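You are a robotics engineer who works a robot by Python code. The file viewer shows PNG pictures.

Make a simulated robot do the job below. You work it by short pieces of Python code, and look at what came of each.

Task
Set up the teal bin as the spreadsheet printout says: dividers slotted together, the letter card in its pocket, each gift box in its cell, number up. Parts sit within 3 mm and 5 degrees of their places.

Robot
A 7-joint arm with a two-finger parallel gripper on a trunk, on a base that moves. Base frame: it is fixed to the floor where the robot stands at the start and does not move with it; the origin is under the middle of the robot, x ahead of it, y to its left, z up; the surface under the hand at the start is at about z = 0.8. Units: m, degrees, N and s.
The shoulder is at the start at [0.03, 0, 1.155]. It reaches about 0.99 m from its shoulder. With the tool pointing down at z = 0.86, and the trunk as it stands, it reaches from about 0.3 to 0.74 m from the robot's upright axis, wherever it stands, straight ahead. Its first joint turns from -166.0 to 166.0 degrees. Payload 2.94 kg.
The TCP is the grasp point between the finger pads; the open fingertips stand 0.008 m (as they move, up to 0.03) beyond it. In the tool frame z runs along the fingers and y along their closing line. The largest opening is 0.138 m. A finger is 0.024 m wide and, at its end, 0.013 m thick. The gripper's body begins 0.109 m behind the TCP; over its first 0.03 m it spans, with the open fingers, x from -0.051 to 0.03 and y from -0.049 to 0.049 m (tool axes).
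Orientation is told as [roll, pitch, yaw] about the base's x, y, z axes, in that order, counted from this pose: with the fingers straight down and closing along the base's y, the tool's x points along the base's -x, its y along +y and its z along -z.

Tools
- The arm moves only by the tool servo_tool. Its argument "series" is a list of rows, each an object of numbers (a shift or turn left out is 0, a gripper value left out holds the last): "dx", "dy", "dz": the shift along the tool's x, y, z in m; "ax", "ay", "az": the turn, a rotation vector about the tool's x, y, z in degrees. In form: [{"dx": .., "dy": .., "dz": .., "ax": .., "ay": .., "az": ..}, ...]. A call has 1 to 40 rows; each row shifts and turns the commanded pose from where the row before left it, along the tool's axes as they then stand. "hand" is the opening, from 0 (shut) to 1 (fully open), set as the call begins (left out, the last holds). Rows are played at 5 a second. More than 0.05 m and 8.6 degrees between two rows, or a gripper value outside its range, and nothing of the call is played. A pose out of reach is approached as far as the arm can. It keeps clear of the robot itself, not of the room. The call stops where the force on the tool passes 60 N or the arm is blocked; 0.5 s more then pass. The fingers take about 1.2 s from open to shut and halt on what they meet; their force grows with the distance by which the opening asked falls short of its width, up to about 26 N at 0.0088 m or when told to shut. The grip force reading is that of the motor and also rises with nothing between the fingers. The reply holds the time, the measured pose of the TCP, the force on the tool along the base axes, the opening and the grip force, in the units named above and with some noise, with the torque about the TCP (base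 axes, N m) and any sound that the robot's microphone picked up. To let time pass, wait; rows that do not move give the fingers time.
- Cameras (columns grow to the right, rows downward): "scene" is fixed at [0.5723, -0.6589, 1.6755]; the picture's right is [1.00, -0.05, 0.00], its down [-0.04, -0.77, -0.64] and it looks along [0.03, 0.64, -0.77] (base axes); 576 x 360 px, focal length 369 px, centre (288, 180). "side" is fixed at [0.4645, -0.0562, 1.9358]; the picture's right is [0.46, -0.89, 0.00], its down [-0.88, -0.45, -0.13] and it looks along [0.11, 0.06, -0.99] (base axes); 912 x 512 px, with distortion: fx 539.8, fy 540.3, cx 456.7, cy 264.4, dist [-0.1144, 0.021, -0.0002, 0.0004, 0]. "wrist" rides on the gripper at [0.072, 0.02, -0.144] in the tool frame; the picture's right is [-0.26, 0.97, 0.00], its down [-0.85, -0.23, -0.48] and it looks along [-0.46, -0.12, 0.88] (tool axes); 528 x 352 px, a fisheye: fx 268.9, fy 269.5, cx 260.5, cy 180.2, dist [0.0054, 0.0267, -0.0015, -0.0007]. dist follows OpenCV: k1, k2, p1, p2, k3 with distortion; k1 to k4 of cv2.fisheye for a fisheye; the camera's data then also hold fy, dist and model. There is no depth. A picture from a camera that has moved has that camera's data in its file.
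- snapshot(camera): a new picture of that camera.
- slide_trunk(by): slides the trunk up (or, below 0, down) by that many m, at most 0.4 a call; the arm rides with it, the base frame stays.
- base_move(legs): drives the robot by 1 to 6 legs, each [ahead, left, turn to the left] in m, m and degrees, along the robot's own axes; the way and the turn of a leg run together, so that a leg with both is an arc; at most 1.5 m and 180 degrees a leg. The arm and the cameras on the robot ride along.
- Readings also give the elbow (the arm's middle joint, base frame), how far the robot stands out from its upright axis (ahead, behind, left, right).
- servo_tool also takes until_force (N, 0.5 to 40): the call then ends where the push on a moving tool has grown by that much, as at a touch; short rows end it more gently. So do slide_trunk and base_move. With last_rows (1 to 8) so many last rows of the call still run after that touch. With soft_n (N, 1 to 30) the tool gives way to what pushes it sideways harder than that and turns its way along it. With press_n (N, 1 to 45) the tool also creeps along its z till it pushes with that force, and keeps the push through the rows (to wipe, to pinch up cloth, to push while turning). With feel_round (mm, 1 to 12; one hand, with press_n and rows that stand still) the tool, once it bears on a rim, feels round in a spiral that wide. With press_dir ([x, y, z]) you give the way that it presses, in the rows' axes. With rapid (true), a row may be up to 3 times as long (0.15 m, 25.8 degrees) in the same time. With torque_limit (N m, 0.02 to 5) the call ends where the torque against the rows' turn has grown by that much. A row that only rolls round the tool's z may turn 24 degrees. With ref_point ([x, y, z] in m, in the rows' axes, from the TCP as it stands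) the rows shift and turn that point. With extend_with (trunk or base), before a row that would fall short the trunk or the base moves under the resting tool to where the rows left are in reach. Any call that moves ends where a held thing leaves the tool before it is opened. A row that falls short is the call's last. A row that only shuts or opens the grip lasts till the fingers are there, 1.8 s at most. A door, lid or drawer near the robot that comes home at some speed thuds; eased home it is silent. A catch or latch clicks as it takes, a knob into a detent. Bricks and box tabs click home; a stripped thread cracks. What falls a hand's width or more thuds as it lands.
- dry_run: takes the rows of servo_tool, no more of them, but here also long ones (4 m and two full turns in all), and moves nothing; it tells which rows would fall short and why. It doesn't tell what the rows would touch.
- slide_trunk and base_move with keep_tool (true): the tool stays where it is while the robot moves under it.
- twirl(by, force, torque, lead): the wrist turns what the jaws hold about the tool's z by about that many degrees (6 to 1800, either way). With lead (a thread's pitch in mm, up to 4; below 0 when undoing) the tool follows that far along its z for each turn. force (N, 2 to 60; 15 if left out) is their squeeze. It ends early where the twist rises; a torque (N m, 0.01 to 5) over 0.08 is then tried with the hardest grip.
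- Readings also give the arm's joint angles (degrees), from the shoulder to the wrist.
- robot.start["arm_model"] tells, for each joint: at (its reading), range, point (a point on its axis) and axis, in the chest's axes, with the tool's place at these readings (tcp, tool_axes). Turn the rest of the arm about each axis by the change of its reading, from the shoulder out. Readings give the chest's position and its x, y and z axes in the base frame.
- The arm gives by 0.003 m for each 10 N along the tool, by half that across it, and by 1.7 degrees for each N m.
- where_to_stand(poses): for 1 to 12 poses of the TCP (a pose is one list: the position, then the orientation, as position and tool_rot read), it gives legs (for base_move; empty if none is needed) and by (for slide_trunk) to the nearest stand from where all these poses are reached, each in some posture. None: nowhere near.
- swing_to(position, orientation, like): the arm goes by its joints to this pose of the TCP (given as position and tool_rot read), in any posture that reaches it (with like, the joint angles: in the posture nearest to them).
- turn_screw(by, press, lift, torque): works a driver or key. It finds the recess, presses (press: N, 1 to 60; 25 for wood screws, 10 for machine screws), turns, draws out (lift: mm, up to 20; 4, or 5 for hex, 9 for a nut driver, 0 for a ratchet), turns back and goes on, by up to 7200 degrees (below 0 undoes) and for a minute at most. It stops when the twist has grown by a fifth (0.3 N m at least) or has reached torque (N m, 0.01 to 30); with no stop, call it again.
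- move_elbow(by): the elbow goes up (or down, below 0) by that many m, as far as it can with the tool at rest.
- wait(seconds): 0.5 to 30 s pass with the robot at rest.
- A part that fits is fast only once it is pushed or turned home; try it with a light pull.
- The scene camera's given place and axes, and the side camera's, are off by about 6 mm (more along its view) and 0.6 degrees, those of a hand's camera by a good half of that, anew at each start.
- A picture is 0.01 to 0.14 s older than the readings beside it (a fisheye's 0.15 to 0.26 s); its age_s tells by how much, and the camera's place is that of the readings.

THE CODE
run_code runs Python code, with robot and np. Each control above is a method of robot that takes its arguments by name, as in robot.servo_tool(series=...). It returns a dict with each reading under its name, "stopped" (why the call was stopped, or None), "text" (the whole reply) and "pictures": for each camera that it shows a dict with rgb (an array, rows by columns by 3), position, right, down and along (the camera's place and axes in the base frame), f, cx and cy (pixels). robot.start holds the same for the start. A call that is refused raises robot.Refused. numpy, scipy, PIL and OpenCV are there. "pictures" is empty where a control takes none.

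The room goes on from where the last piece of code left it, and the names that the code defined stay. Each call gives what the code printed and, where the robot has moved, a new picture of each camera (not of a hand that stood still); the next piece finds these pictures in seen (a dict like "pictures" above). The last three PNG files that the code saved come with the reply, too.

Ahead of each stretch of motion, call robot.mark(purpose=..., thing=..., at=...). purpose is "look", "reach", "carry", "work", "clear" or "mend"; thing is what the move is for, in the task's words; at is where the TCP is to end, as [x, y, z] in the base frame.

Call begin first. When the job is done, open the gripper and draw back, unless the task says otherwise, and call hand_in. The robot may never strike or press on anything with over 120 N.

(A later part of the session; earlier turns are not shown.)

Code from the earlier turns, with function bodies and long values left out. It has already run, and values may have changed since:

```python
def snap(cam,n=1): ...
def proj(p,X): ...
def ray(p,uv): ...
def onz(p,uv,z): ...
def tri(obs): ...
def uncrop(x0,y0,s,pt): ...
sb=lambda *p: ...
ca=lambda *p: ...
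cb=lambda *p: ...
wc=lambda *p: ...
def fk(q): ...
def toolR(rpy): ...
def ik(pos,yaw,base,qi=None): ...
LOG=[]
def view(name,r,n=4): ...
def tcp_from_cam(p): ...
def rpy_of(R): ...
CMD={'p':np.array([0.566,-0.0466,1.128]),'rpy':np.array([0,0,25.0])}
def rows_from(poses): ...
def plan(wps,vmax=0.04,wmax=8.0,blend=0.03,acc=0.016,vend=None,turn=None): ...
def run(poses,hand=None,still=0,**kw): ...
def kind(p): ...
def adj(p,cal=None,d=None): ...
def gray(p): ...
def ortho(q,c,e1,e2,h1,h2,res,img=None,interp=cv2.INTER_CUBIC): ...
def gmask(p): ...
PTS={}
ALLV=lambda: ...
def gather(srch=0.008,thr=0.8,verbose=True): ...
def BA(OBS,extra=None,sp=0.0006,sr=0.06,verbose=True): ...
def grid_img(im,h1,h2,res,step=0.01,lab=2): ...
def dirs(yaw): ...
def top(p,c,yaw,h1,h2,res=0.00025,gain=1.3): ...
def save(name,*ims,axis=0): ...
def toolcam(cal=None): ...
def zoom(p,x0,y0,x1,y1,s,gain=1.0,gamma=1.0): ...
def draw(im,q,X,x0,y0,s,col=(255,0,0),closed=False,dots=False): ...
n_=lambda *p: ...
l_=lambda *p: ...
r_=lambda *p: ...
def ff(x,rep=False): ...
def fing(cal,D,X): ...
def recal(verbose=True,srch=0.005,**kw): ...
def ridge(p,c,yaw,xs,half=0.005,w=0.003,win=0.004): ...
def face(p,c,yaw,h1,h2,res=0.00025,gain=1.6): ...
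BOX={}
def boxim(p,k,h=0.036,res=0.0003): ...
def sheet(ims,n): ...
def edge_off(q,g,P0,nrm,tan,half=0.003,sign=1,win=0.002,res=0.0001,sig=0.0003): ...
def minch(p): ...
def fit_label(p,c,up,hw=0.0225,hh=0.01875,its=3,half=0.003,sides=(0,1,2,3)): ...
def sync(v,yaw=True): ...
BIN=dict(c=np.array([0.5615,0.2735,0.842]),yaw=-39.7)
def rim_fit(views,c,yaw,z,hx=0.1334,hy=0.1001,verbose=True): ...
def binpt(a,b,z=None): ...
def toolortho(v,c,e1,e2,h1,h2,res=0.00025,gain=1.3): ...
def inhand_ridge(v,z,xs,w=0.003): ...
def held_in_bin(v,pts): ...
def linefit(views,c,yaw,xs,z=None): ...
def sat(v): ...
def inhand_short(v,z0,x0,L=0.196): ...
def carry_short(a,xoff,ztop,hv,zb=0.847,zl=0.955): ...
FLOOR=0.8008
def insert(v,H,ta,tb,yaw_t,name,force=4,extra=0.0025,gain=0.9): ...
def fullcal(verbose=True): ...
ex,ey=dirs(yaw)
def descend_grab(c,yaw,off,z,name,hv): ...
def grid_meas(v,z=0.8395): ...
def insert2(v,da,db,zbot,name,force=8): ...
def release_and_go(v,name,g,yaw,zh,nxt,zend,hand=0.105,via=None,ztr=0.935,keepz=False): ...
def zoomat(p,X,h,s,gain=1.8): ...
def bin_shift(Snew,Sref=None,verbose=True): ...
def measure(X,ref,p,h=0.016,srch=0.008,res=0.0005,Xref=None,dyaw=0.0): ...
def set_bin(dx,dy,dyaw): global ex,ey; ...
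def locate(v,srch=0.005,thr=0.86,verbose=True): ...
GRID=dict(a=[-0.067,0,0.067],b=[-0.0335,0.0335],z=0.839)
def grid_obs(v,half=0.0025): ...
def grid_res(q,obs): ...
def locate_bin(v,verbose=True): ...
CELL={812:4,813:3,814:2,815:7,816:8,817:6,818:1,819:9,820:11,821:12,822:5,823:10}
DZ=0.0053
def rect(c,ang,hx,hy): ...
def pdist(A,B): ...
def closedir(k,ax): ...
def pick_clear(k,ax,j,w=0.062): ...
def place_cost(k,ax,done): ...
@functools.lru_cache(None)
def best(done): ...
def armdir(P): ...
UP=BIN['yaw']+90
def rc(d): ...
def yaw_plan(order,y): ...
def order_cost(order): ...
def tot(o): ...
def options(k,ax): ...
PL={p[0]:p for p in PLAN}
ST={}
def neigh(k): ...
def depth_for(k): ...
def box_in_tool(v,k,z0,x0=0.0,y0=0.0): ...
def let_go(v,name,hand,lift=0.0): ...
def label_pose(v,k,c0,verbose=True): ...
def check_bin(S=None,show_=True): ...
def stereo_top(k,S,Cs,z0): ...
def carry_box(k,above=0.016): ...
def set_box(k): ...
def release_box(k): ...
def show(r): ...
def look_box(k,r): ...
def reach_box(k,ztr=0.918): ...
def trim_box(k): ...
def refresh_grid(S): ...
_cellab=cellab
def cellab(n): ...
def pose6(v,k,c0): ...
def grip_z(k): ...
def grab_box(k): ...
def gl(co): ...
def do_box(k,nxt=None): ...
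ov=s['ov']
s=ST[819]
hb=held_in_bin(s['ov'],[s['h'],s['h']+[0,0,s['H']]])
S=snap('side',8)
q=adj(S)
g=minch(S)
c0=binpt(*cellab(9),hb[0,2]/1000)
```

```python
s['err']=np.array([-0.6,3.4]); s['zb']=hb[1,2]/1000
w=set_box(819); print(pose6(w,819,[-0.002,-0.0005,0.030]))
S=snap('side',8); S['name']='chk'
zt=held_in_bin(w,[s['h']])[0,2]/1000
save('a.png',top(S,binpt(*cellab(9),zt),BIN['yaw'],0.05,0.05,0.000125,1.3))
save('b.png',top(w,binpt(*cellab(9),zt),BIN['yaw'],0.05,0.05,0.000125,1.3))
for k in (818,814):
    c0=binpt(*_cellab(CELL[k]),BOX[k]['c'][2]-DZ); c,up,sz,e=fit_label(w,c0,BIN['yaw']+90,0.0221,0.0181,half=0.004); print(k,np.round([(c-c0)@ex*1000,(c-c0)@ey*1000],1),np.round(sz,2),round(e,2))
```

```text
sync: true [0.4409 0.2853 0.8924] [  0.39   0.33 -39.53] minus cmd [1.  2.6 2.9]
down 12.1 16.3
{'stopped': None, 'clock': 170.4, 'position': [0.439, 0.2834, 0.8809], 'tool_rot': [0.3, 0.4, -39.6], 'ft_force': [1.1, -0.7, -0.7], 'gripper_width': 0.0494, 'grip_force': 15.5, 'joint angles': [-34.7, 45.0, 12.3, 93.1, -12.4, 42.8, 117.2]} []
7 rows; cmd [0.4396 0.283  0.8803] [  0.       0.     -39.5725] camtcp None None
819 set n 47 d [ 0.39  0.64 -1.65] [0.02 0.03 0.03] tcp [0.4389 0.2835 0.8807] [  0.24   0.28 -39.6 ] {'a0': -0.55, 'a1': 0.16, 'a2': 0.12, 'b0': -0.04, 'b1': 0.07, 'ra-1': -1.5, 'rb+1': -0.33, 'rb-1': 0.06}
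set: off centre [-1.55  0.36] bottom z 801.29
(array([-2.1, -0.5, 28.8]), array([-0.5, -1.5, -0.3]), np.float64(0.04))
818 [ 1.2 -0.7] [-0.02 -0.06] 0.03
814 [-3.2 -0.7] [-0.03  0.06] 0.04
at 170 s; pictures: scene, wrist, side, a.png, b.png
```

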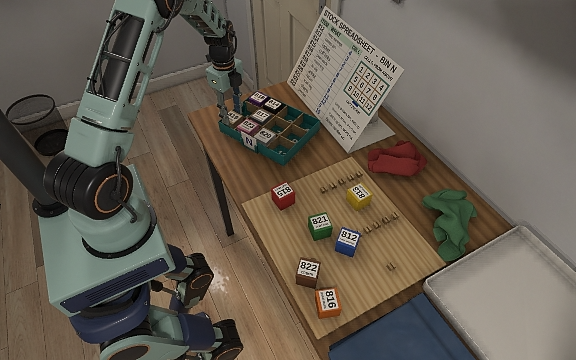

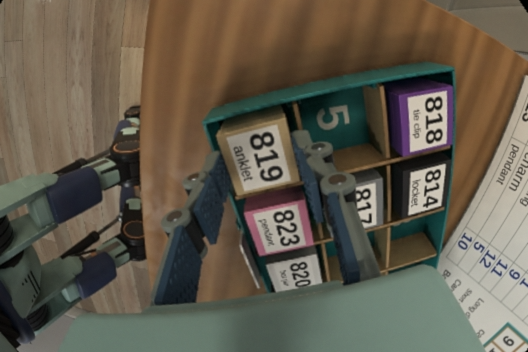

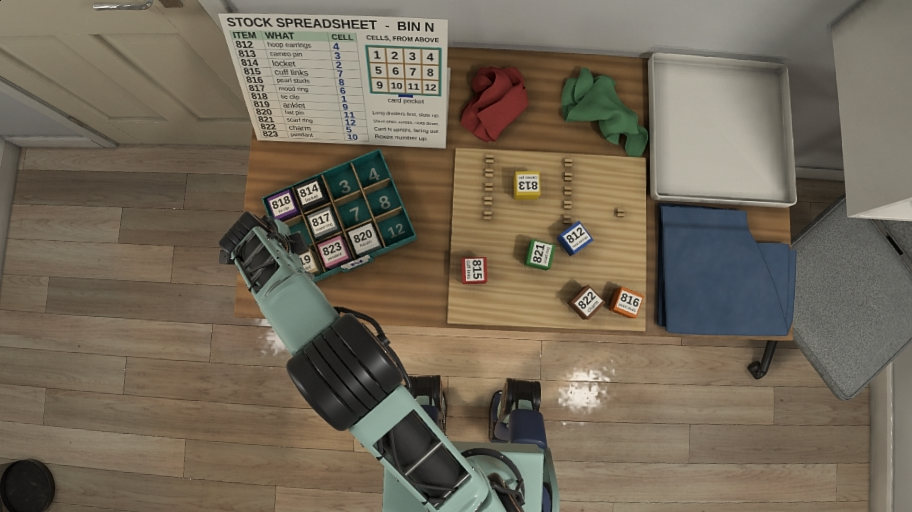

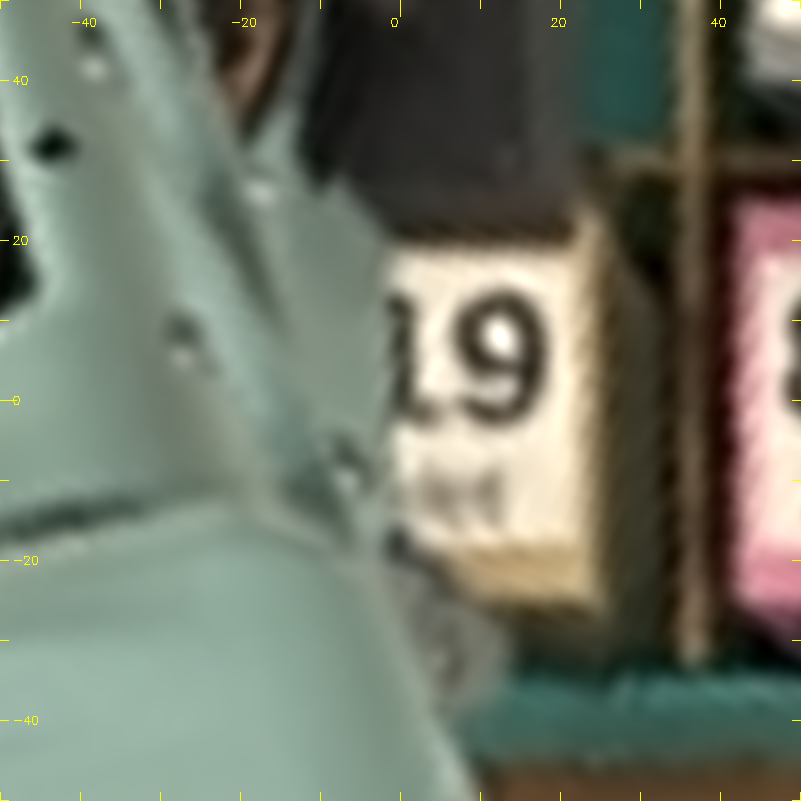

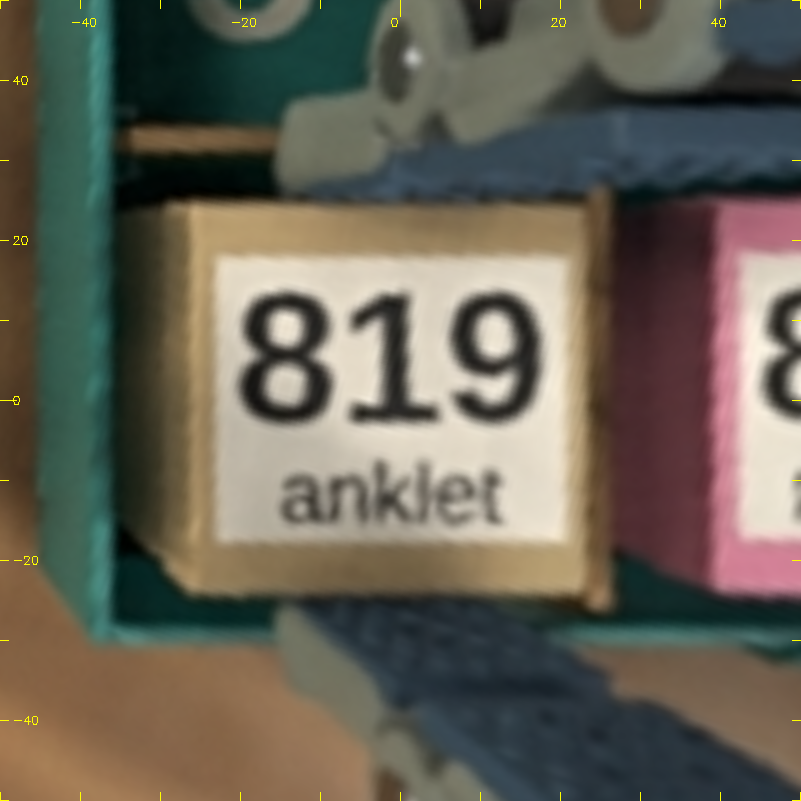

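```python
GRID['a']=[-0.067+0.0011,0.0011,0.067+0.0011]
locate_bin(ST[819]['sv'])
release_box(819)
p=CMD['p'].copy(); y=CMD['rpy'][2]
t=binpt(-0.1005+0.0012,0.067-0.0003,0.8788)
robot.mark(purpose='mend',thing='gift box 818',at=t.tolist())
poses=plan([[p[0],p[1],0.907,y],[t[0],t[1],0.907,y],[t[0],t[1],t[2],y]],vmax=0.036,blend=[0.012,0.012],acc=0.009,vend=0.002)
print(np.round([q[0] for q in poses],4))
r=run(poses,hand=0.45,still=2)
v=view('at 818 again',r,3); locate_bin(v)
c0=binpt(*_cellab(1),0.851); c,up,sz,e=fit_label(v,c0,BIN['yaw']+90,0.0221,0.0181,half=0.004); print(np.round([(c-c0)@ex*1000,(c-c0)@ey*1000],1),np.round(sz,2),round(e,2))
q=adj(v); print('in tool',np.round(q['R'].T@(c-q['tcp'])*1000,1))
save('a.png',zoom(v,100,40,430,300,3,1.1,0.9))
```

```text
819 set n 52 d [ 1.12  0.13 -1.79] [0.03 0.06 0.04] tcp [0.4396 0.283  0.8805] [  0.24   0.3  -39.6 ] {'a0': -0.18, 'a1': 0.44, 'a2': 0.28, 'b0': 0.01, 'b1': 0.07, 'ra-1': -0.66, 'rb+1': -0.35, 'rb-1': 0.18}
{'stopped': None, 'clock': 171.0, 'position': [0.4389, 0.2836, 0.881], 'tool_rot': [0.3, 0.4, -39.6], 'ft_force': [0.3, -0.1, 0.3], 'gripper_width': 0.0569, 'grip_force': 0.1, 'joint angles': [-34.7, 45.0, 12.3, 93.1, -12.4, 42.8, 117.2]} ['mean force: [-0.51, -0.04, -0.1]']
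1 rows; cmd [0.4396 0.283  0.8803] [  0.       0.     -39.5725] camtcp None None
[[0.4396 0.283  0.8885]
 [0.4417 0.2854 0.9041]
 [0.4572 0.3036 0.907 ]
 [0.4785 0.3286 0.907 ]
 [0.4984 0.3518 0.907 ]
 [0.5145 0.3707 0.907 ]
 [0.5255 0.3835 0.9013]
 [0.5263 0.3844 0.8882]
 [0.5263 0.3844 0.8806]
 [0.5263 0.3844 0.8788]]
{'stopped': None, 'clock': 173.5, 'position': [0.526, 0.3831, 0.8812], 'tool_rot': [0.0, 0.4, -39.5], 'ft_force': [0.5, -0.8, -0.4], 'gripper_width': 0.0624, 'grip_force': 0.1, 'joint angles': [-34.3, 64.7, 12.4, 52.6, -12.2, 63.7, 109.7]} ['mean force: [0.4, -0.02, 0.44]']
12 rows; cmd [0.5263 0.3844 0.8788] [  0.       0.     -39.5725] camtcp None None
at 818 again n 50 d [ 0.58 -0.44 -3.18] [0.01 0.05 0.04] tcp [0.5267 0.3834 0.8788] [ -0.02   0.23 -39.66] {'a0': -0.23, 'a1': 0.34, 'b0': 0.17, 'b1': -0.23, 'ra-1': -0.05, 'rb+1': 0.2}
[2.4 0.3] [-0.1  -0.21] 0.02
in tool [-0.3  1.2 27.8]
at 174 s; pictures: scene, wrist, side, a.png
```

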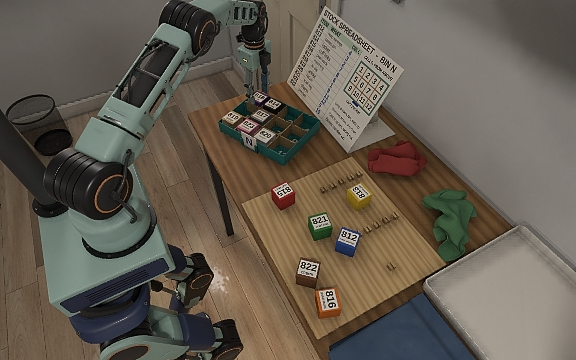

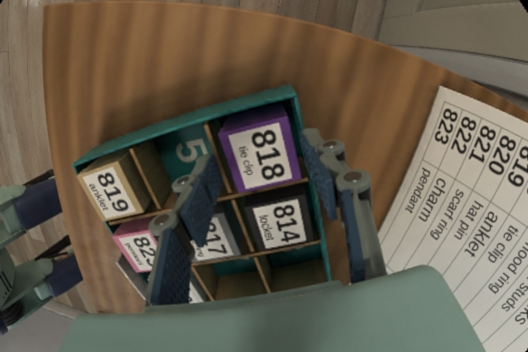

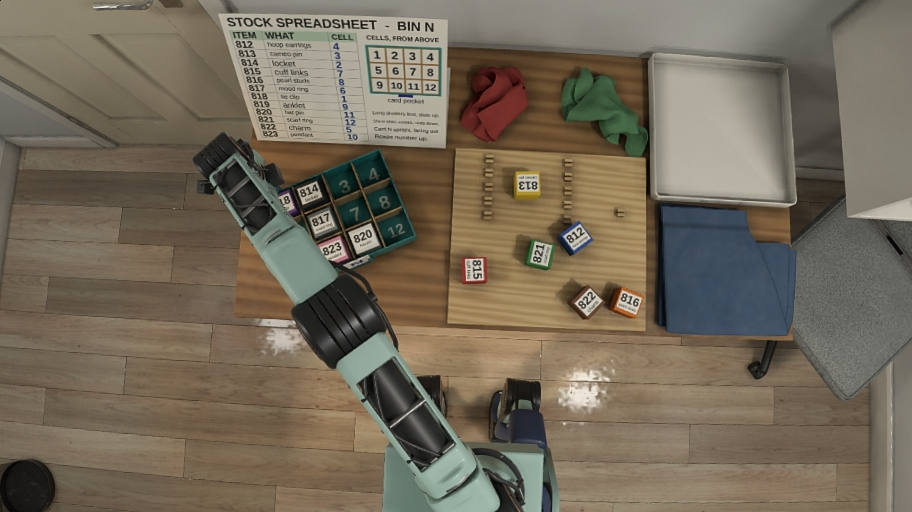

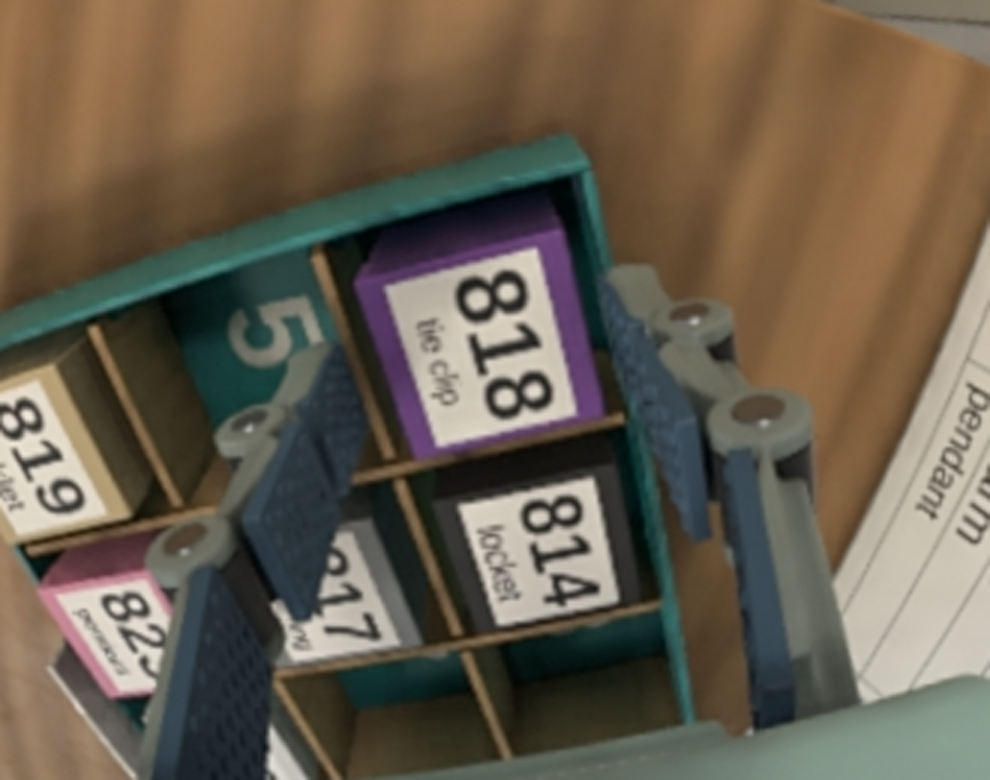

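```python
sync(v,False); p=CMD['p'].copy(); a=CMD['rpy'].copy()
p1=p+ey*0.001-[0,0,0.001]; p2=p1-ex*0.0023
robot.mark(purpose='mend',thing='gift box 818',at=p2.tolist())
r=run([(p1,a)],hand=0.319,still=2)
print(r['gripper_width'],r['grip_force'])
if 0.047<r['gripper_width']<0.051:
    r=run([(p1-ex*0.001+[0,0,0.001],a),(p2+[0,0,0.001],a),(p2+[0,0,0.0003],a)],still=1)
v=view('818 eased',r,3); locate_bin(v)
c0=binpt(*_cellab(1),0.851); c,up,sz,e=fit_label(v,c0,BIN['yaw']+90,0.0221,0.0181,half=0.004); print(np.round([(c-c0)@ex*1000,(c-c0)@ey*1000],1),round(up-BIN['yaw']-90,1),np.round(sz,2),round(e,2))
save('a.png',zoom(v,100,40,430,300,3,1.1,0.9))
```

```text
sync: true [0.5267 0.3834 0.8788] [ -0.02   0.23 -39.66] minus cmd [ 0.4 -1.1 -0. ]
{'stopped': None, 'clock': 174.6, 'position': [0.5267, 0.3851, 0.8804], 'tool_rot': [-0.1, 0.4, -39.6], 'ft_force': [0.2, -0.4, 2.1], 'gripper_width': 0.0493, 'grip_force': 12.7, 'joint angles': [-34.3, 65.3, 12.4, 51.5, -12.1, 64.2, 109.6]} ['mean force: [-0.12, 0.08, 1.18]']
3 rows; cmd [0.5273 0.3841 0.8778] [  0.       0.     -39.5725] camtcp None None
0.0493 12.7
{'stopped': None, 'clock': 175.5, 'position': [0.5257, 0.3849, 0.8807], 'tool_rot': [-0.1, 0.3, -39.7], 'ft_force': [0.4, -0.4, 0.4], 'gripper_width': 0.0493, 'grip_force': 12.3, 'joint angles': [-34.5, 65.2, 12.4, 51.7, -12.1, 64.2, 109.7]} []
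4 rows; cmd [0.5255 0.3856 0.8781] [  0.       0.     -39.5725] camtcp None None
818 eased n 45 d [ 1.3  1.  -2.4] [0.02 0.03 0.02] tcp [0.526  0.3856 0.8779] [ -0.09   0.29 -39.57] {'a0': -0.03, 'a1': 0.12, 'b0': 0.07, 'b1': -0.36, 'ra-1': -0.09, 'rb+1': 0.07}
[0.6 0.5] 0.1 [-0.4  -0.23] 0.03
at 176 s; pictures: scene, wrist, side, a.png
```

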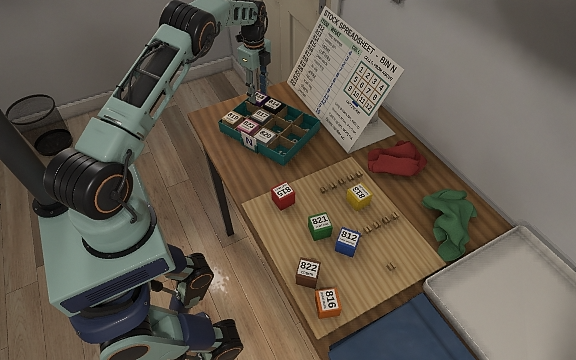

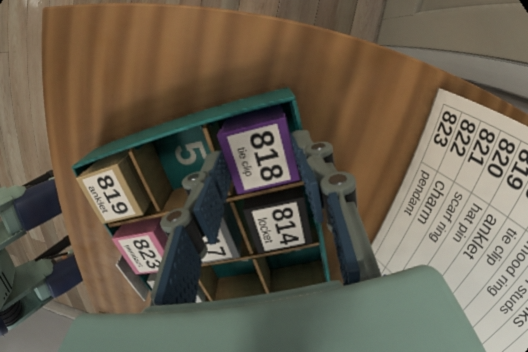

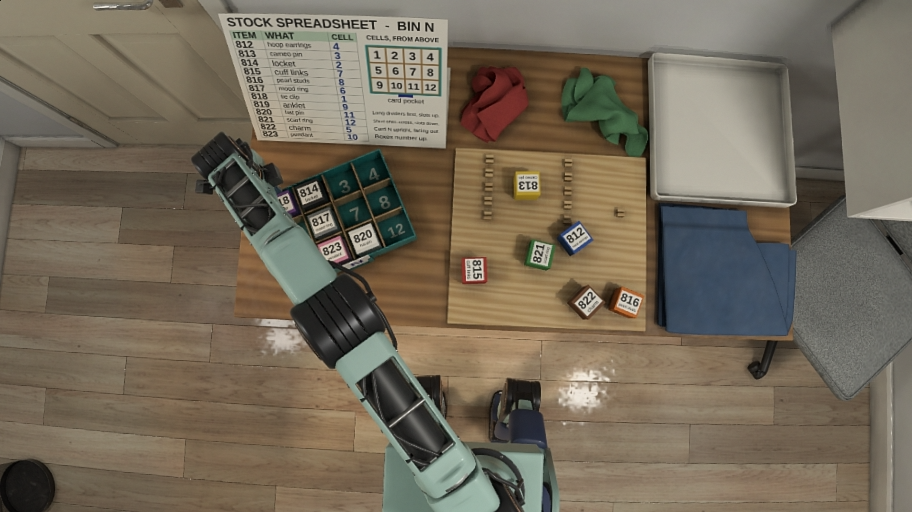

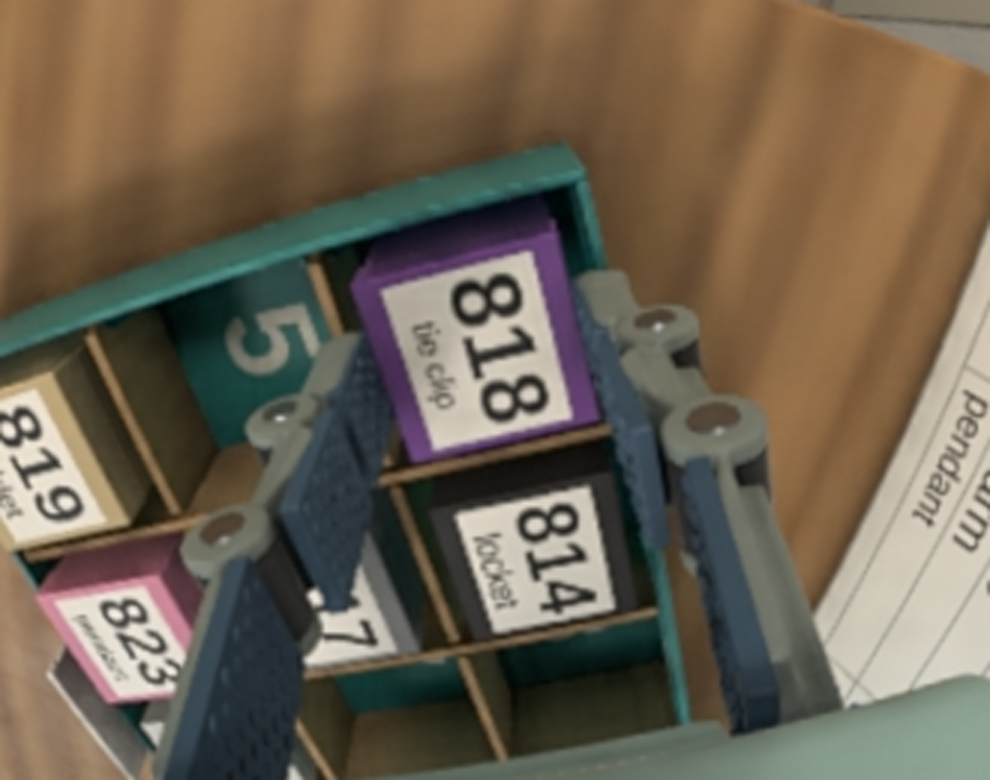

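```python
def inhand(v,k,c0):
    best=None
    for dz in (0,0.004,0.0075,0.011):
        try: o=pose6(v,k,np.array(c0)+[0,0,dz])
        except Exception: continue
        sc_=o[2]+0.01*np.linalg.norm(o[1]-[-0.4,-1.4,-0.2])
        if best is None or sc_<best[0]: best=(sc_,o)
    return best[1]
def carry_box(k,above=0.016):
    s=ST[k]; b=BOX[k]; sync(s['hv'],False); PTS.pop('b%d'%k,None)
    p0=CMD['p'].copy(); y0=CMD['rpy'][2]; yp=PL[k][3]+(BIN['yaw']+90-UP)
    g6=inhand(s['hv'],k,s['hc'])
    zt_=0.6*s['t'][2]+0.4*s['c'][2]
    q=toolcam(); cx=q['position'][0]+(g6[0][0]/1000-q['position'][0])*(zt_-q['position'][2])/(g6[0][2]/1000-q['position'][2])
    s['h']=np.array([cx,-0.0002,zt_]); s['H']=b['c'][2]-(FLOOR+DZ)
    ctr=binpt(*cellab(CELL[k]),FLOOR+s['H']); end=ctr-toolR([0,0,yp])@s['h']; s['end']=end
    robot.mark(purpose='carry',thing='gift box %d'%k,at=end.tolist())
    zt=p0[2]+0.088
    poses=plan([[p0[0],p0[1],zt+0.005,y0],[end[0],end[1],zt-0.003,yp],[end[0],end[1],end[2]+above,yp]],vmax=0.044,wmax=8.4,blend=[0.025,0.025],acc=0.010,vend=0.002)
    r=run(poses,still=2)
    v=view('%d over cell'%k,r,3); locate_bin(v)
    n6=inhand(v,k,g6[0]/1000); d=(n6[0]-g6[0])/1000; print('in hand: grip',g6,'now',n6,'model',np.round(s['h']*1000,1))
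    level=abs(n6[1]-g6[1]).max()<2 and n6[2]<0.07
    if level and abs(d).max()>0.001: s['h']=s['h']+d; print('SLID in the fingers by',np.round(d*1000,1))
    hb=held_in_bin(v,[s['h'],s['h']+[0,0,s['H']]]); err=hb[1,:2]-np.array(cellab(CELL[k]))*1000; print('off cell centre',err,'bottom z',hb[1,2])
    s.update(ov=v,err=err,zb=hb[1,2]/1000,c2=n6[0]/1000,r=r)
    s['ok']=r['stopped'] is None and level and abs(d[:2]).max()<0.0015 and -0.001<d[2]<0.009 and abs(err).max()<4.5 and 0.047<r['gripper_width']<0.051 and abs(adj(v)['tcp'][2]-CMD['p'][2])<0.004
    return v
sync(v,False)
robot.mark(purpose='clear',thing='gift box 818',at=CMD['p'].tolist())
r=run([],hand=0.42,still=1)
v=reach_box(812); check_bin(); save('a.png',zoom(v,100,40,430,300,3,1.1,0.9))
```

```text
sync: true [0.526  0.3856 0.8779] [ -0.09   0.29 -39.57] minus cmd [ 0.5 -0.1 -0.2]
{'stopped': None, 'clock': 176.1, 'position': [0.5256, 0.385, 0.8807], 'tool_rot': [-0.1, 0.3, -39.7], 'ft_force': [-0.6, 0.2, 0.4], 'gripper_width': 0.0573, 'grip_force': 0.1, 'joint angles': [-34.5, 65.2, 12.4, 51.6, -12.1, 64.2, 109.7]} ['mean force: [0.17, -0.07, 0.31]']
1 rows; cmd [0.526  0.3856 0.8779] [  0.       0.     -39.5725] camtcp None None
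{'stopped': None, 'clock': 180.6, 'position': [0.7459, -0.1908, 0.8746], 'tool_rot': [0.2, 0.5, -27.2], 'ft_force': [0.2, 0.7, 0.4], 'gripper_width': 0.0648, 'grip_force': 0.1, 'joint angles': [32.8, 42.4, 14.4, 100.7, -14.8, 39.1, 41.9]} ['mean force: [0.18, -0.07, 0.06]']
22 rows; cmd [ 0.7484 -0.1894  0.8747] [  0.       0.     -26.9041] camtcp None None
at 812 ['b813', 'b816', 'b821', 'b822'] rms 0.05 d [-0.28  0.9  -0.56] [-0.067  0.034 -0.018] tcp [ 0.7454 -0.19    0.8734] [  0.19   0.32 -27.2 ]
box in tool: model [-2.4  1.8 21.2] label [-1.9  1.9 20.3] -0.3 36 0.03 planned z 22.5
placed (da,db,turn,fit) {817: (0.4, -0.8, -0.5, 0.1), 814: (-1.6, -0.5, -1.3, 0.09), 820: (0.4, 0.6, -0.0, 0.11), 818: (0.8, 0.2, 0.5, 0.11), 823: (-1.1, -0.3, 0.2, 0.06), 819: (-1.0, -0.3, 0.3, 0.15)}
grid {'a0': -0.5, 'a1': -0.4, 'a2': -0.5, 'b0': 0.2, 'b1': 0.0, 'ra+1': 0.4, 'rb+1': 0.2, 'rb-1': -0.5}
at 181 s; pictures: scene, wrist, side, b.png, a.png
```

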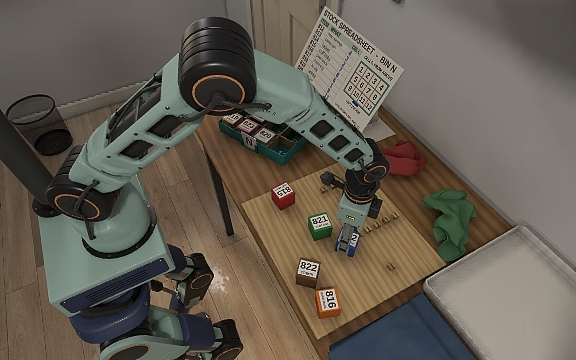

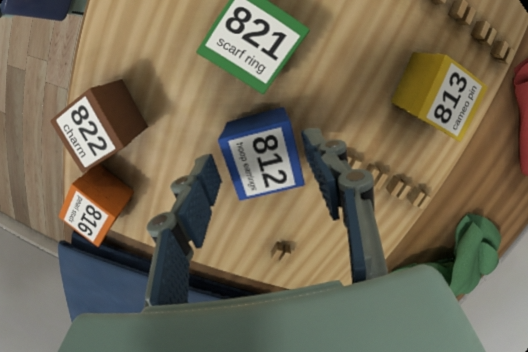

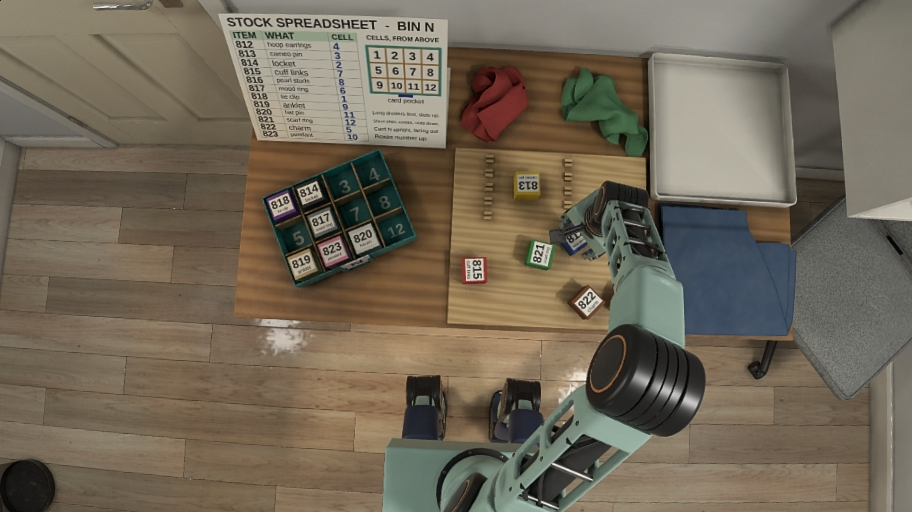

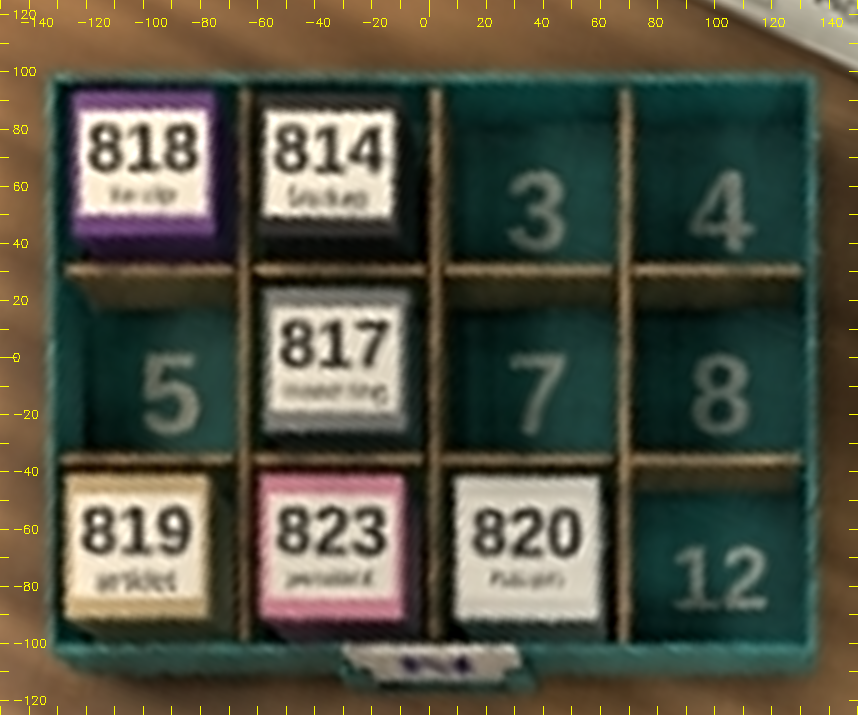

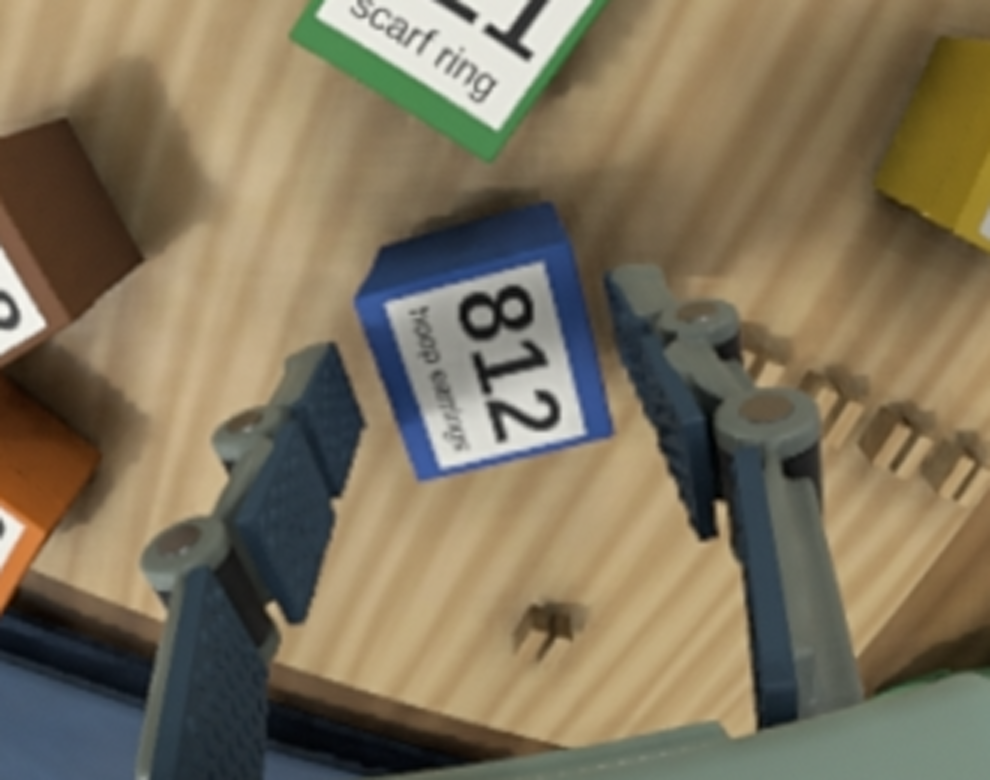

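```python
do_box(812,822)
```

```text
{'stopped': None, 'clock': 181.8, 'position': [0.7459, -0.1907, 0.8748], 'tool_rot': [0.2, 0.4, -27.2], 'ft_force': [0.1, -0.1, -0.5], 'gripper_width': 0.0494, 'grip_force': 15.3, 'joint angles': [32.8, 42.4, 14.4, 100.7, -14.8, 39.0, 41.9]} ['mean force: [-0.15, -0.02, 0.33]']
1 rows; cmd [ 0.7484 -0.1894  0.8747] [  0.       0.     -26.9041] camtcp None None
held 812 ['b813', 'b816', 'b821', 'b822'] rms 0.05 d [-0.36  0.86 -0.39] [-0.067  0.03  -0.013] tcp [ 0.7454 -0.1899  0.8736] [  0.21   0.29 -27.19]
held: label [-2.1 -0.2 21.2] -0.1 36 0.14
sync: true [ 0.7454 -0.1899  0.8736] [  0.21   0.29 -27.19] minus cmd [-3.  -0.5 -1. ]
{'stopped': None, 'clock': 186.1, 'position': [0.6809, 0.2603, 0.8854], 'tool_rot': [0.4, 0.5, -39.7], 'ft_force': [-0.1, 0.5, -0.6], 'gripper_width': 0.0494, 'grip_force': 15.9, 'joint angles': [-15.9, 60.8, 13.1, 60.0, -12.7, 60.1, 93.5]} ['mean force: [-0.03, 0.57, -0.13]']
21 rows; cmd [0.6795 0.2584 0.8837] [  0.       0.     -39.5725] camtcp None None
812 over cell n 58 d [ 1.62  0.18 -1.95] [-0.01 -0.04  0.09] tcp [0.6818 0.2606 0.8837] [  0.37   0.25 -39.66] {'a0': -0.34, 'a1': 0.06, 'a2': 0.15, 'b0': -0.01, 'b1': -0.1, 'ra+1': -0.24, 'rb+1': 0.82, 'rb-1': 1.76}
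in hand: grip (array([-2.9, -0.4, 23. ]), array([-0.3, -1.9, -0.2]), np.float64(0.036)) now (array([-2.9, -0.4, 23.1]), array([-0.3, -1.9, -0.2]), np.float64(0.03)) model [-1.9 -0.2 20.8]
off cell centre [0.06 3.56] bottom z 816.75
sync: true [0.6818 0.2606 0.8837] [  0.37   0.25 -39.66] minus cmd [ 2.3  2.2 -0. ]
down 15.9 7.5
{'stopped': None, 'clock': 187.7, 'position': [0.6813, 0.2573, 0.8792], 'tool_rot': [0.4, 0.5, -39.7], 'ft_force': [1.0, -0.1, -0.8], 'gripper_width': 0.0494, 'grip_force': 15.0, 'joint angles': [-15.0, 60.9, 14.5, 61.0, -14.2, 59.3, 94.3]} []
7 rows; cmd [0.6801 0.2586 0.8761] [  0.       0.     -39.5725] camtcp None None
812 set n 55 d [ 0.95  1.37 -2.04] [-0.01 -0.03  0.09] tcp [0.6808 0.2576 0.8767] [  0.28   0.29 -39.68] {'a0': -0.66, 'a1': 0.05, 'a2': 0.15, 'b0': -0.05, 'b1': -0.05, 'ra+1': -0.24, 'rb+1': 0.81, 'rb-1': 1.67}
set: off centre [1.19 0.45] bottom z 809.76
{'stopped': None, 'clock': 188.3, 'position': [0.6811, 0.2568, 0.8794], 'tool_rot': [0.1, 0.2, -39.7], 'ft_force': [0.3, 0.0, 0.1], 'gripper_width': 0.0583, 'grip_force': 0.0, 'joint angles': [-15.2, 61.1, 14.3, 60.6, -14.3, 59.9, 94.3]} ['mean force: [-0.41, 0.2, -0.11]']
1 rows; cmd [0.6804 0.2581 0.8761] [  0.       0.     -39.5725] camtcp None None
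{'stopped': None, 'clock': 192.8, 'position': [0.6392, -0.2699, 0.8775], 'tool_rot': [0.1, -0.3, 71.1], 'ft_force': [1.3, -0.5, -0.1], 'gripper_width': 0.0644, 'grip_force': 0.1, 'joint angles': [63.1, 36.3, 36.0, 122.9, -39.2, 32.8, -44.3]} ['mean force: [0.26, -0.25, 0.06]']
22 rows; cmd [ 0.6394 -0.2678  0.8786] [ 0.      0.     71.5393] camtcp None None
at 822 ['b816', 'b822'] rms 0.03 d [-0.12 -0.81 -0.9 ] [ 0.012  0.009 -0.033] tcp [ 0.6379 -0.2709  0.8766] [ 0.28 -0.43 71.13]
box in tool: model [-3.3 -0.6 20.6] label [-2.9 -0.6 20. ] -0.6 36 0.03 planned z 22.5
placed (da,db,turn,fit) {817: (0.4, -0.8, -0.5, 0.09), 814: (-1.6, -0.5, -1.3, 0.09), 820: (0.3, 0.6, -0.2, 0.06), 818: (0.8, 0.2, 0.4, 0.11), 823: (-1.1, -0.3, 0.3, 0.08), 819: (-1.0, -0.3, 0.2, 0.14), 812: (2.3, -1.1, -1.0, 0.08)}
grid {'a0': -0.5, 'a1': -0.4, 'a2': -0.5, 'b0': 0.1, 'b1': -0.1, 'ra+1': 0.4, 'ra-1': -0.4, 'rb+1': 0.3, 'rb-1': -0.4}
at 193 s; pictures: scene, wrist, side, c.png, b.png, a.png
```

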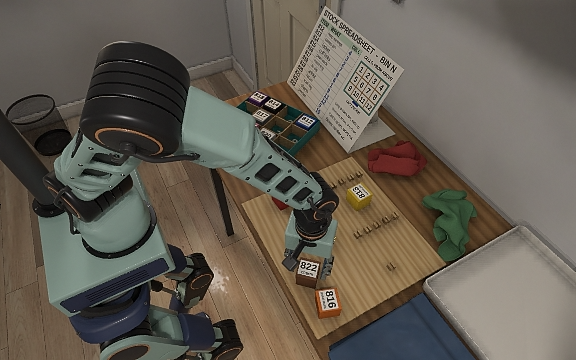

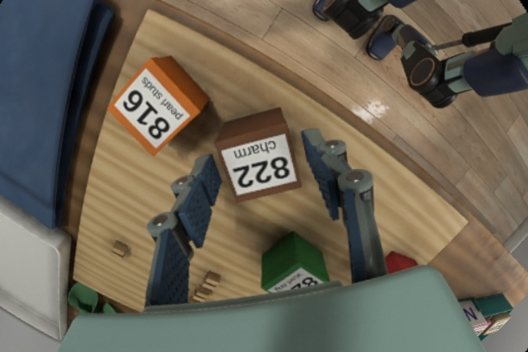

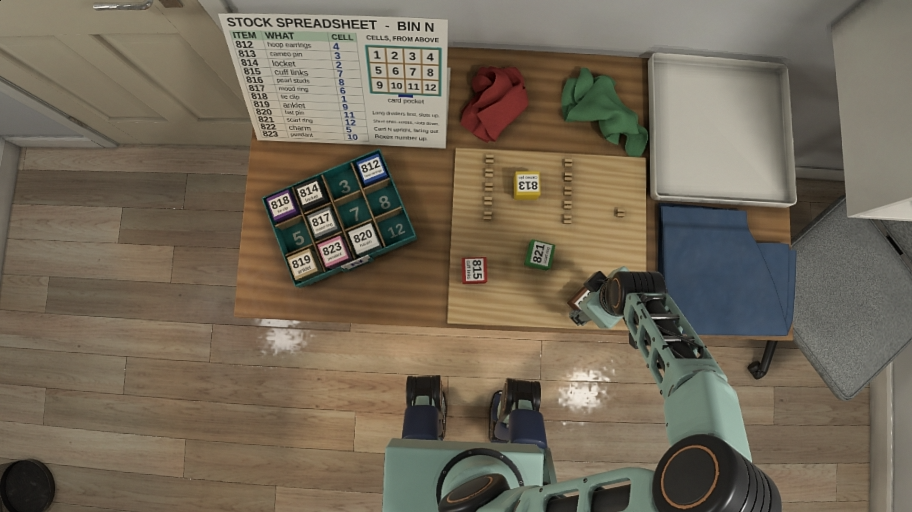

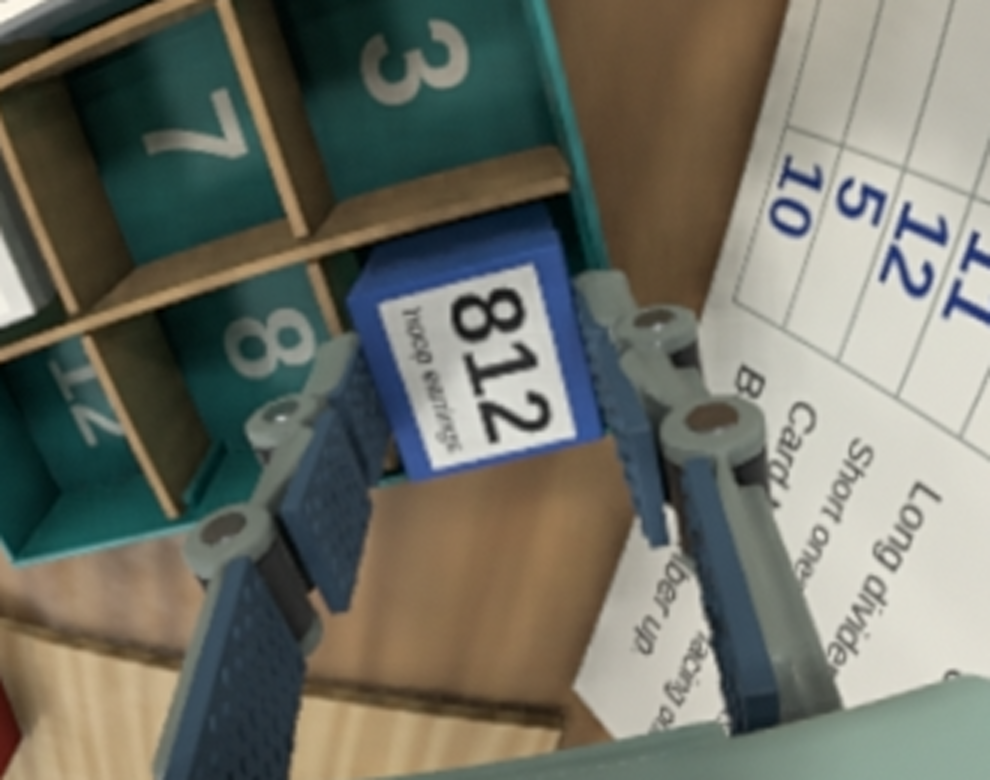

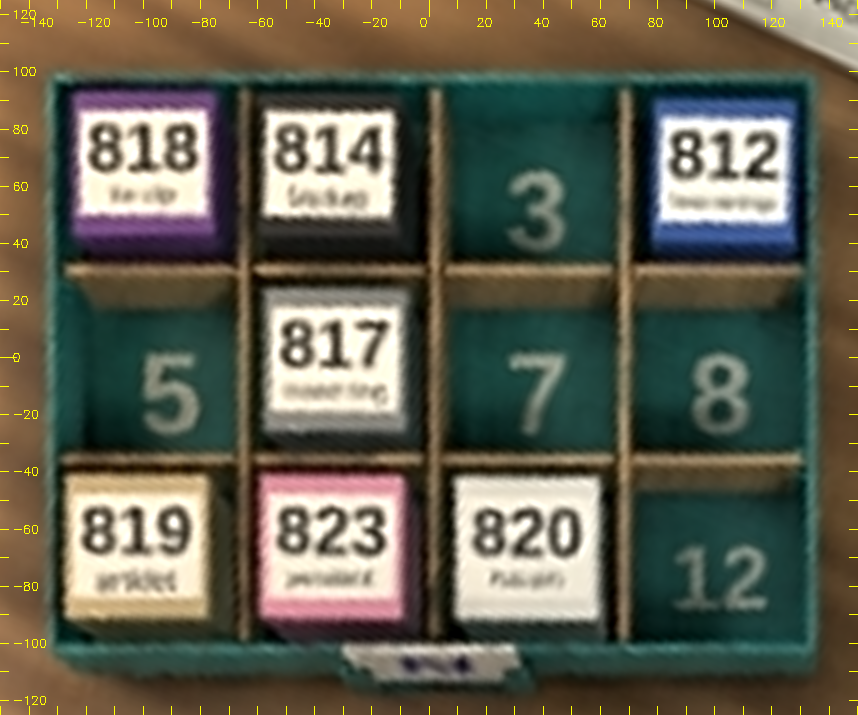

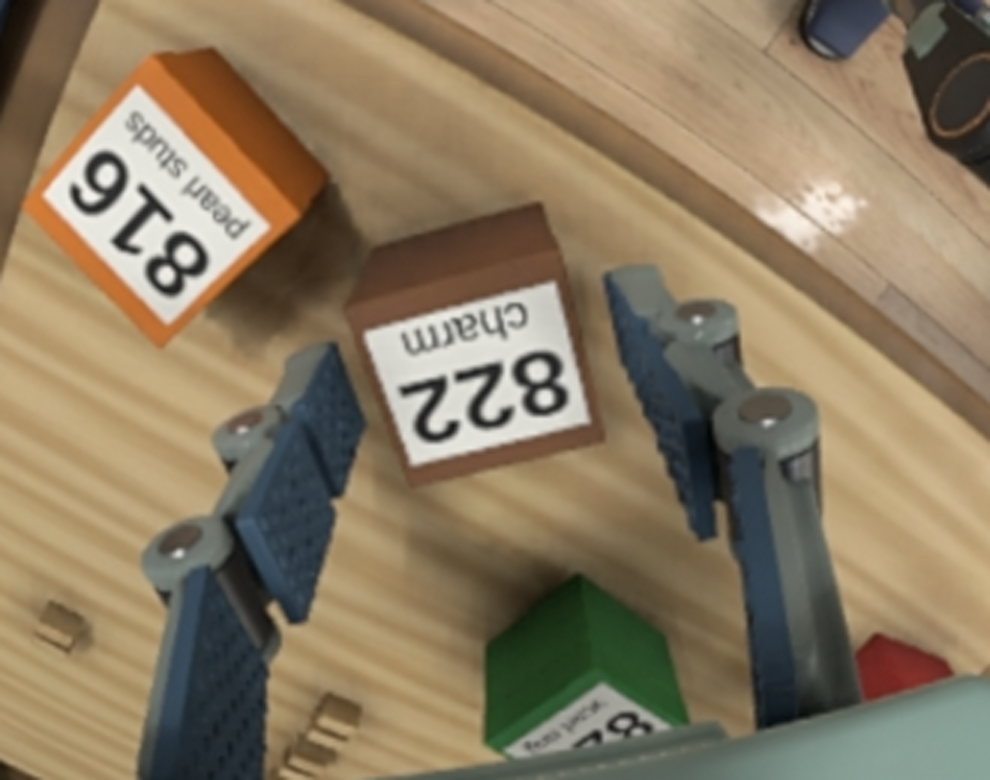

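```python
AIM={5:0.0001,12:0.0001,8:0.0005,3:0.0001,7:0.0006}
def cellab(n): a,b=_cellab(n); return (a+AIM.get(n,0.0),b)
def trim_held(k):
    s=ST[k]; sync(s['sv'],False); p=CMD['p'].copy(); a=CMD['rpy'].copy()
    t=p-0.9*(s['off'][0]*ex+s['off'][1]*ey)/1000
    r=run([(t,a)],still=2)
    w=view('%d trimmed'%k,r,3); locate_bin(w); hb=held_in_bin(w,[s['h'],s['h']+[0,0,s['H']]]); off=hb[1,:2]-np.array(cellab(CELL[k]))*1000; print('trim: off centre',off,'bottom z',hb[1,2])
    s.update(sv=w,zb2=hb[1,2]/1000,off=off); return w
def do_box(k,nxt=None,release=True):
    s=ST[k]
    if not(abs(s['c'][1])<0.004 and abs(s['c'][0])<0.004 and grip_z(k)-0.004<s['t'][2]<0.0255): print('NOT GRIPPING: off'); return
    grab_box(k)
    if not(0.047<s['hv']['r']['gripper_width']<0.051): print('grip odd'); return
    v=carry_box(k)
    if not s['ok']: print('CHECK over cell'); save('a.png',zoom(v,0,0,528,352,2.5,1.1,0.9)); return
    w=set_box(k)
    if 1.15<np.linalg.norm(s['off'])<3 and not s['stop']: w=trim_held(k)
    save('c.png',zoom(w,100,40,430,300,3,1.2,0.9))
    if s['zb2']>FLOOR+0.0105 or np.linalg.norm(s['off'])>1.4: print('CHECK set'); return
    if not release: return
    release_box(k)
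    if nxt:
        v=reach_box(nxt); check_bin(); save('a.png',zoom(v,100,40,430,300,3,1.1,0.9))
do_box(822,821)
```

```text
{'stopped': None, 'clock': 194.0, 'position': [0.6391, -0.2699, 0.8776], 'tool_rot': [0.1, -0.3, 71.1], 'ft_force': [-0.3, 0.3, 0.2], 'gripper_width': 0.0492, 'grip_force': 15.0, 'joint angles': [63.1, 36.2, 36.1, 123.0, -39.2, 32.8, -44.3]} ['mean force: [-0.07, 0.0, -0.01]']
1 rows; cmd [ 0.6394 -0.2678  0.8786] [ 0.      0.     71.5393] camtcp None None
held 822 ['b816', 'b822'] rms 0.08 d [ 0.39 -0.75 -1.31] [ 0.03   0.019 -0.076] tcp [ 0.6383 -0.2709  0.8764] [ 0.27 -0.47 71.09]
held: label [-4.  -0.3 22.5] -0.2 36 0.12
sync: true [ 0.6383 -0.2709  0.8764] [ 0.27 -0.47 71.09] minus cmd [-1.1 -3.1 -2.2]
{'stopped': None, 'clock': 199.1, 'position': [0.4817, 0.3348, 0.8915], 'tool_rot': [0.3, -0.1, 50.2], 'ft_force': [0.4, 0.3, -0.8], 'gripper_width': 0.0492, 'grip_force': 15.3, 'joint angles': [-21.0, 57.2, 35.2, 75.5, -34.6, 57.8, 36.9]} ['mean force: [-0.39, 0.09, -0.02]']
25 rows; cmd [0.4809 0.3316 0.8871] [ 0.      0.     50.4275] camtcp None None
822 over cell n 74 d [ 0.79 -0.29 -1.74] [0.   0.02 0.05] tcp [0.4829 0.3323 0.8902] [ 0.32 -0.19 50.21] {'a0': -0.16, 'a1': 0.04, 'a2': 0.13, 'b0': 0.05, 'b1': -0.2, 'ra-1': -0.27, 'rb+1': -1.27, 'rb-1': 0.13}
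in hand: grip (array([-4.2, -0.4, 23.1]), array([-0.1, -1.9, -0.5]), np.float64(0.04)) now (array([-4.2, -0.4, 23.1]), array([-0.1, -1.9, -0.5]), np.float64(0.047)) model [-2.9 -0.2 20.3]
off cell centre [0.73 2.02] bottom z 819.88
sync: true [0.4829 0.3323 0.8902] [ 0.32 -0.19 50.21] minus cmd [2.  0.7 3.1]
down 19.0 14.1
{'stopped': None, 'clock': 200.9, 'position': [0.4819, 0.3345, 0.8776], 'tool_rot': [0.2, -0.1, 50.2], 'ft_force': [0.7, 0.4, 0.3], 'gripper_width': 0.0492, 'grip_force': 15.6, 'joint angles': [-21.5, 58.4, 34.5, 75.5, -35.0, 56.5, 37.2]} []
7 rows; cmd [0.4815 0.3314 0.8761] [ 0.      0.     50.4275] camtcp None None
822 set n 67 d [-0.07 -1.77 -0.3 ] [0.   0.03 0.03] tcp [0.4829 0.3321 0.8762] [ 0.28 -0.21 50.21] {'a0': -0.14, 'a1': -0.04, 'a2': 0.08, 'b0': 0.0, 'b1': -0.25, 'ra-1': -0.11, 'rb+1': -1.51, 'rb-1': 0.22}
set: off centre [0.85 1.86] bottom z 805.87
sync: true [0.4829 0.3321 0.8762] [ 0.28 -0.21 50.21] minus cmd [1.3 0.6 0.1]
{'stopped': None, 'clock': 201.6, 'position': [0.481, 0.3326, 0.8783], 'tool_rot': [0.3, -0.1, 50.2], 'ft_force': [0.5, -0.4, 0.2], 'gripper_width': 0.0492, 'grip_force': 14.9, 'joint angles': [-20.7, 58.5, 35.9, 76.0, -36.4, 56.8, 38.1]} ['mean force: [0.4, 0.03, -0.12]']
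3 rows; cmd [0.4812 0.3313 0.8762] [ 0.      0.     50.4275] camtcp None None
822 trimmed n 67 d [ 0.01 -0.96 -2.01] [0.02 0.02 0.03] tcp [0.4805 0.3312 0.8766] [ 0.33 -0.1  50.22] {'a0': -0.12, 'a1': -0.01, 'a2': 0.13, 'b0': 0.03, 'b1': -0.33, 'ra-1': -0.08, 'rb-1': 0.1}
trim: off centre [-0.44 -0.4 ] bottom z 806.28
{'stopped': None, 'clock': 203.0, 'position': [0.4799, 0.3327, 0.8907], 'tool_rot': [0.3, -0.1, 50.2], 'ft_force': [0.3, 0.5, -0.7], 'gripper_width': 0.0541, 'grip_force': 0.1, 'joint angles': [-20.5, 57.3, 36.2, 76.0, -35.6, 58.0, 37.8]} []
4 rows; cmd [0.4809 0.3312 0.8902] [ 0.      0.     50.4275] camtcp None None
{'stopped': None, 'clock': 207.1, 'position': [0.6791, -0.1393, 0.8756], 'tool_rot': [0.4, 0.4, 13.3], 'ft_force': [0.0, -0.2, 0.9], 'gripper_width': 0.0645, 'grip_force': 0.0, 'joint angles': [36.6, 38.3, 26.9, 113.5, -28.4, 35.0, 20.8]} ['mean force: [-0.07, 0.16, -0.41]']
20 rows; cmd [ 0.6832 -0.1392  0.8765] [ 0.     0.    13.586] camtcp None None
at 821 ['b815', 'b816'] rms 0.01 d [-0.63  0.34 -0.4 ] [ 0.013  0.003 -0.026] tcp [ 0.6793 -0.1388  0.8751] [ 0.43  0.21 13.33]
box in tool: model [-3.8 -1.4 21.1] label [-3.4 -1.4 20.2] -0.5 36 0.03 planned z 22.5
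placed (da,db,turn,fit) {817: (1.0, -0.8, -0.5, 0.1), 814: (-1.0, -0.5, -1.4, 0.08), 820: (0.9, 0.6, -0.0, 0.11), 818: (1.3, 0.2, 0.5, 0.1), 823: (-0.6, -0.3, 0.1, 0.07), 819: (-0.5, -0.3, 0.0, 0.16), 812: (2.8, -1.1, -1.0, 0.08), 822: (-0.4, -0.2, -0.9, 0.09)}
grid {'a0': -0.6, 'a1': -0.4, 'a2': -0.5, 'b0': 0.2, 'b1': 0.0, 'ra+1': 0.4, 'rb+1': 0.3, 'rb-1': -0.4}
at 207 s; pictures: scene, wrist, side, c.png, b.png, a.png
```

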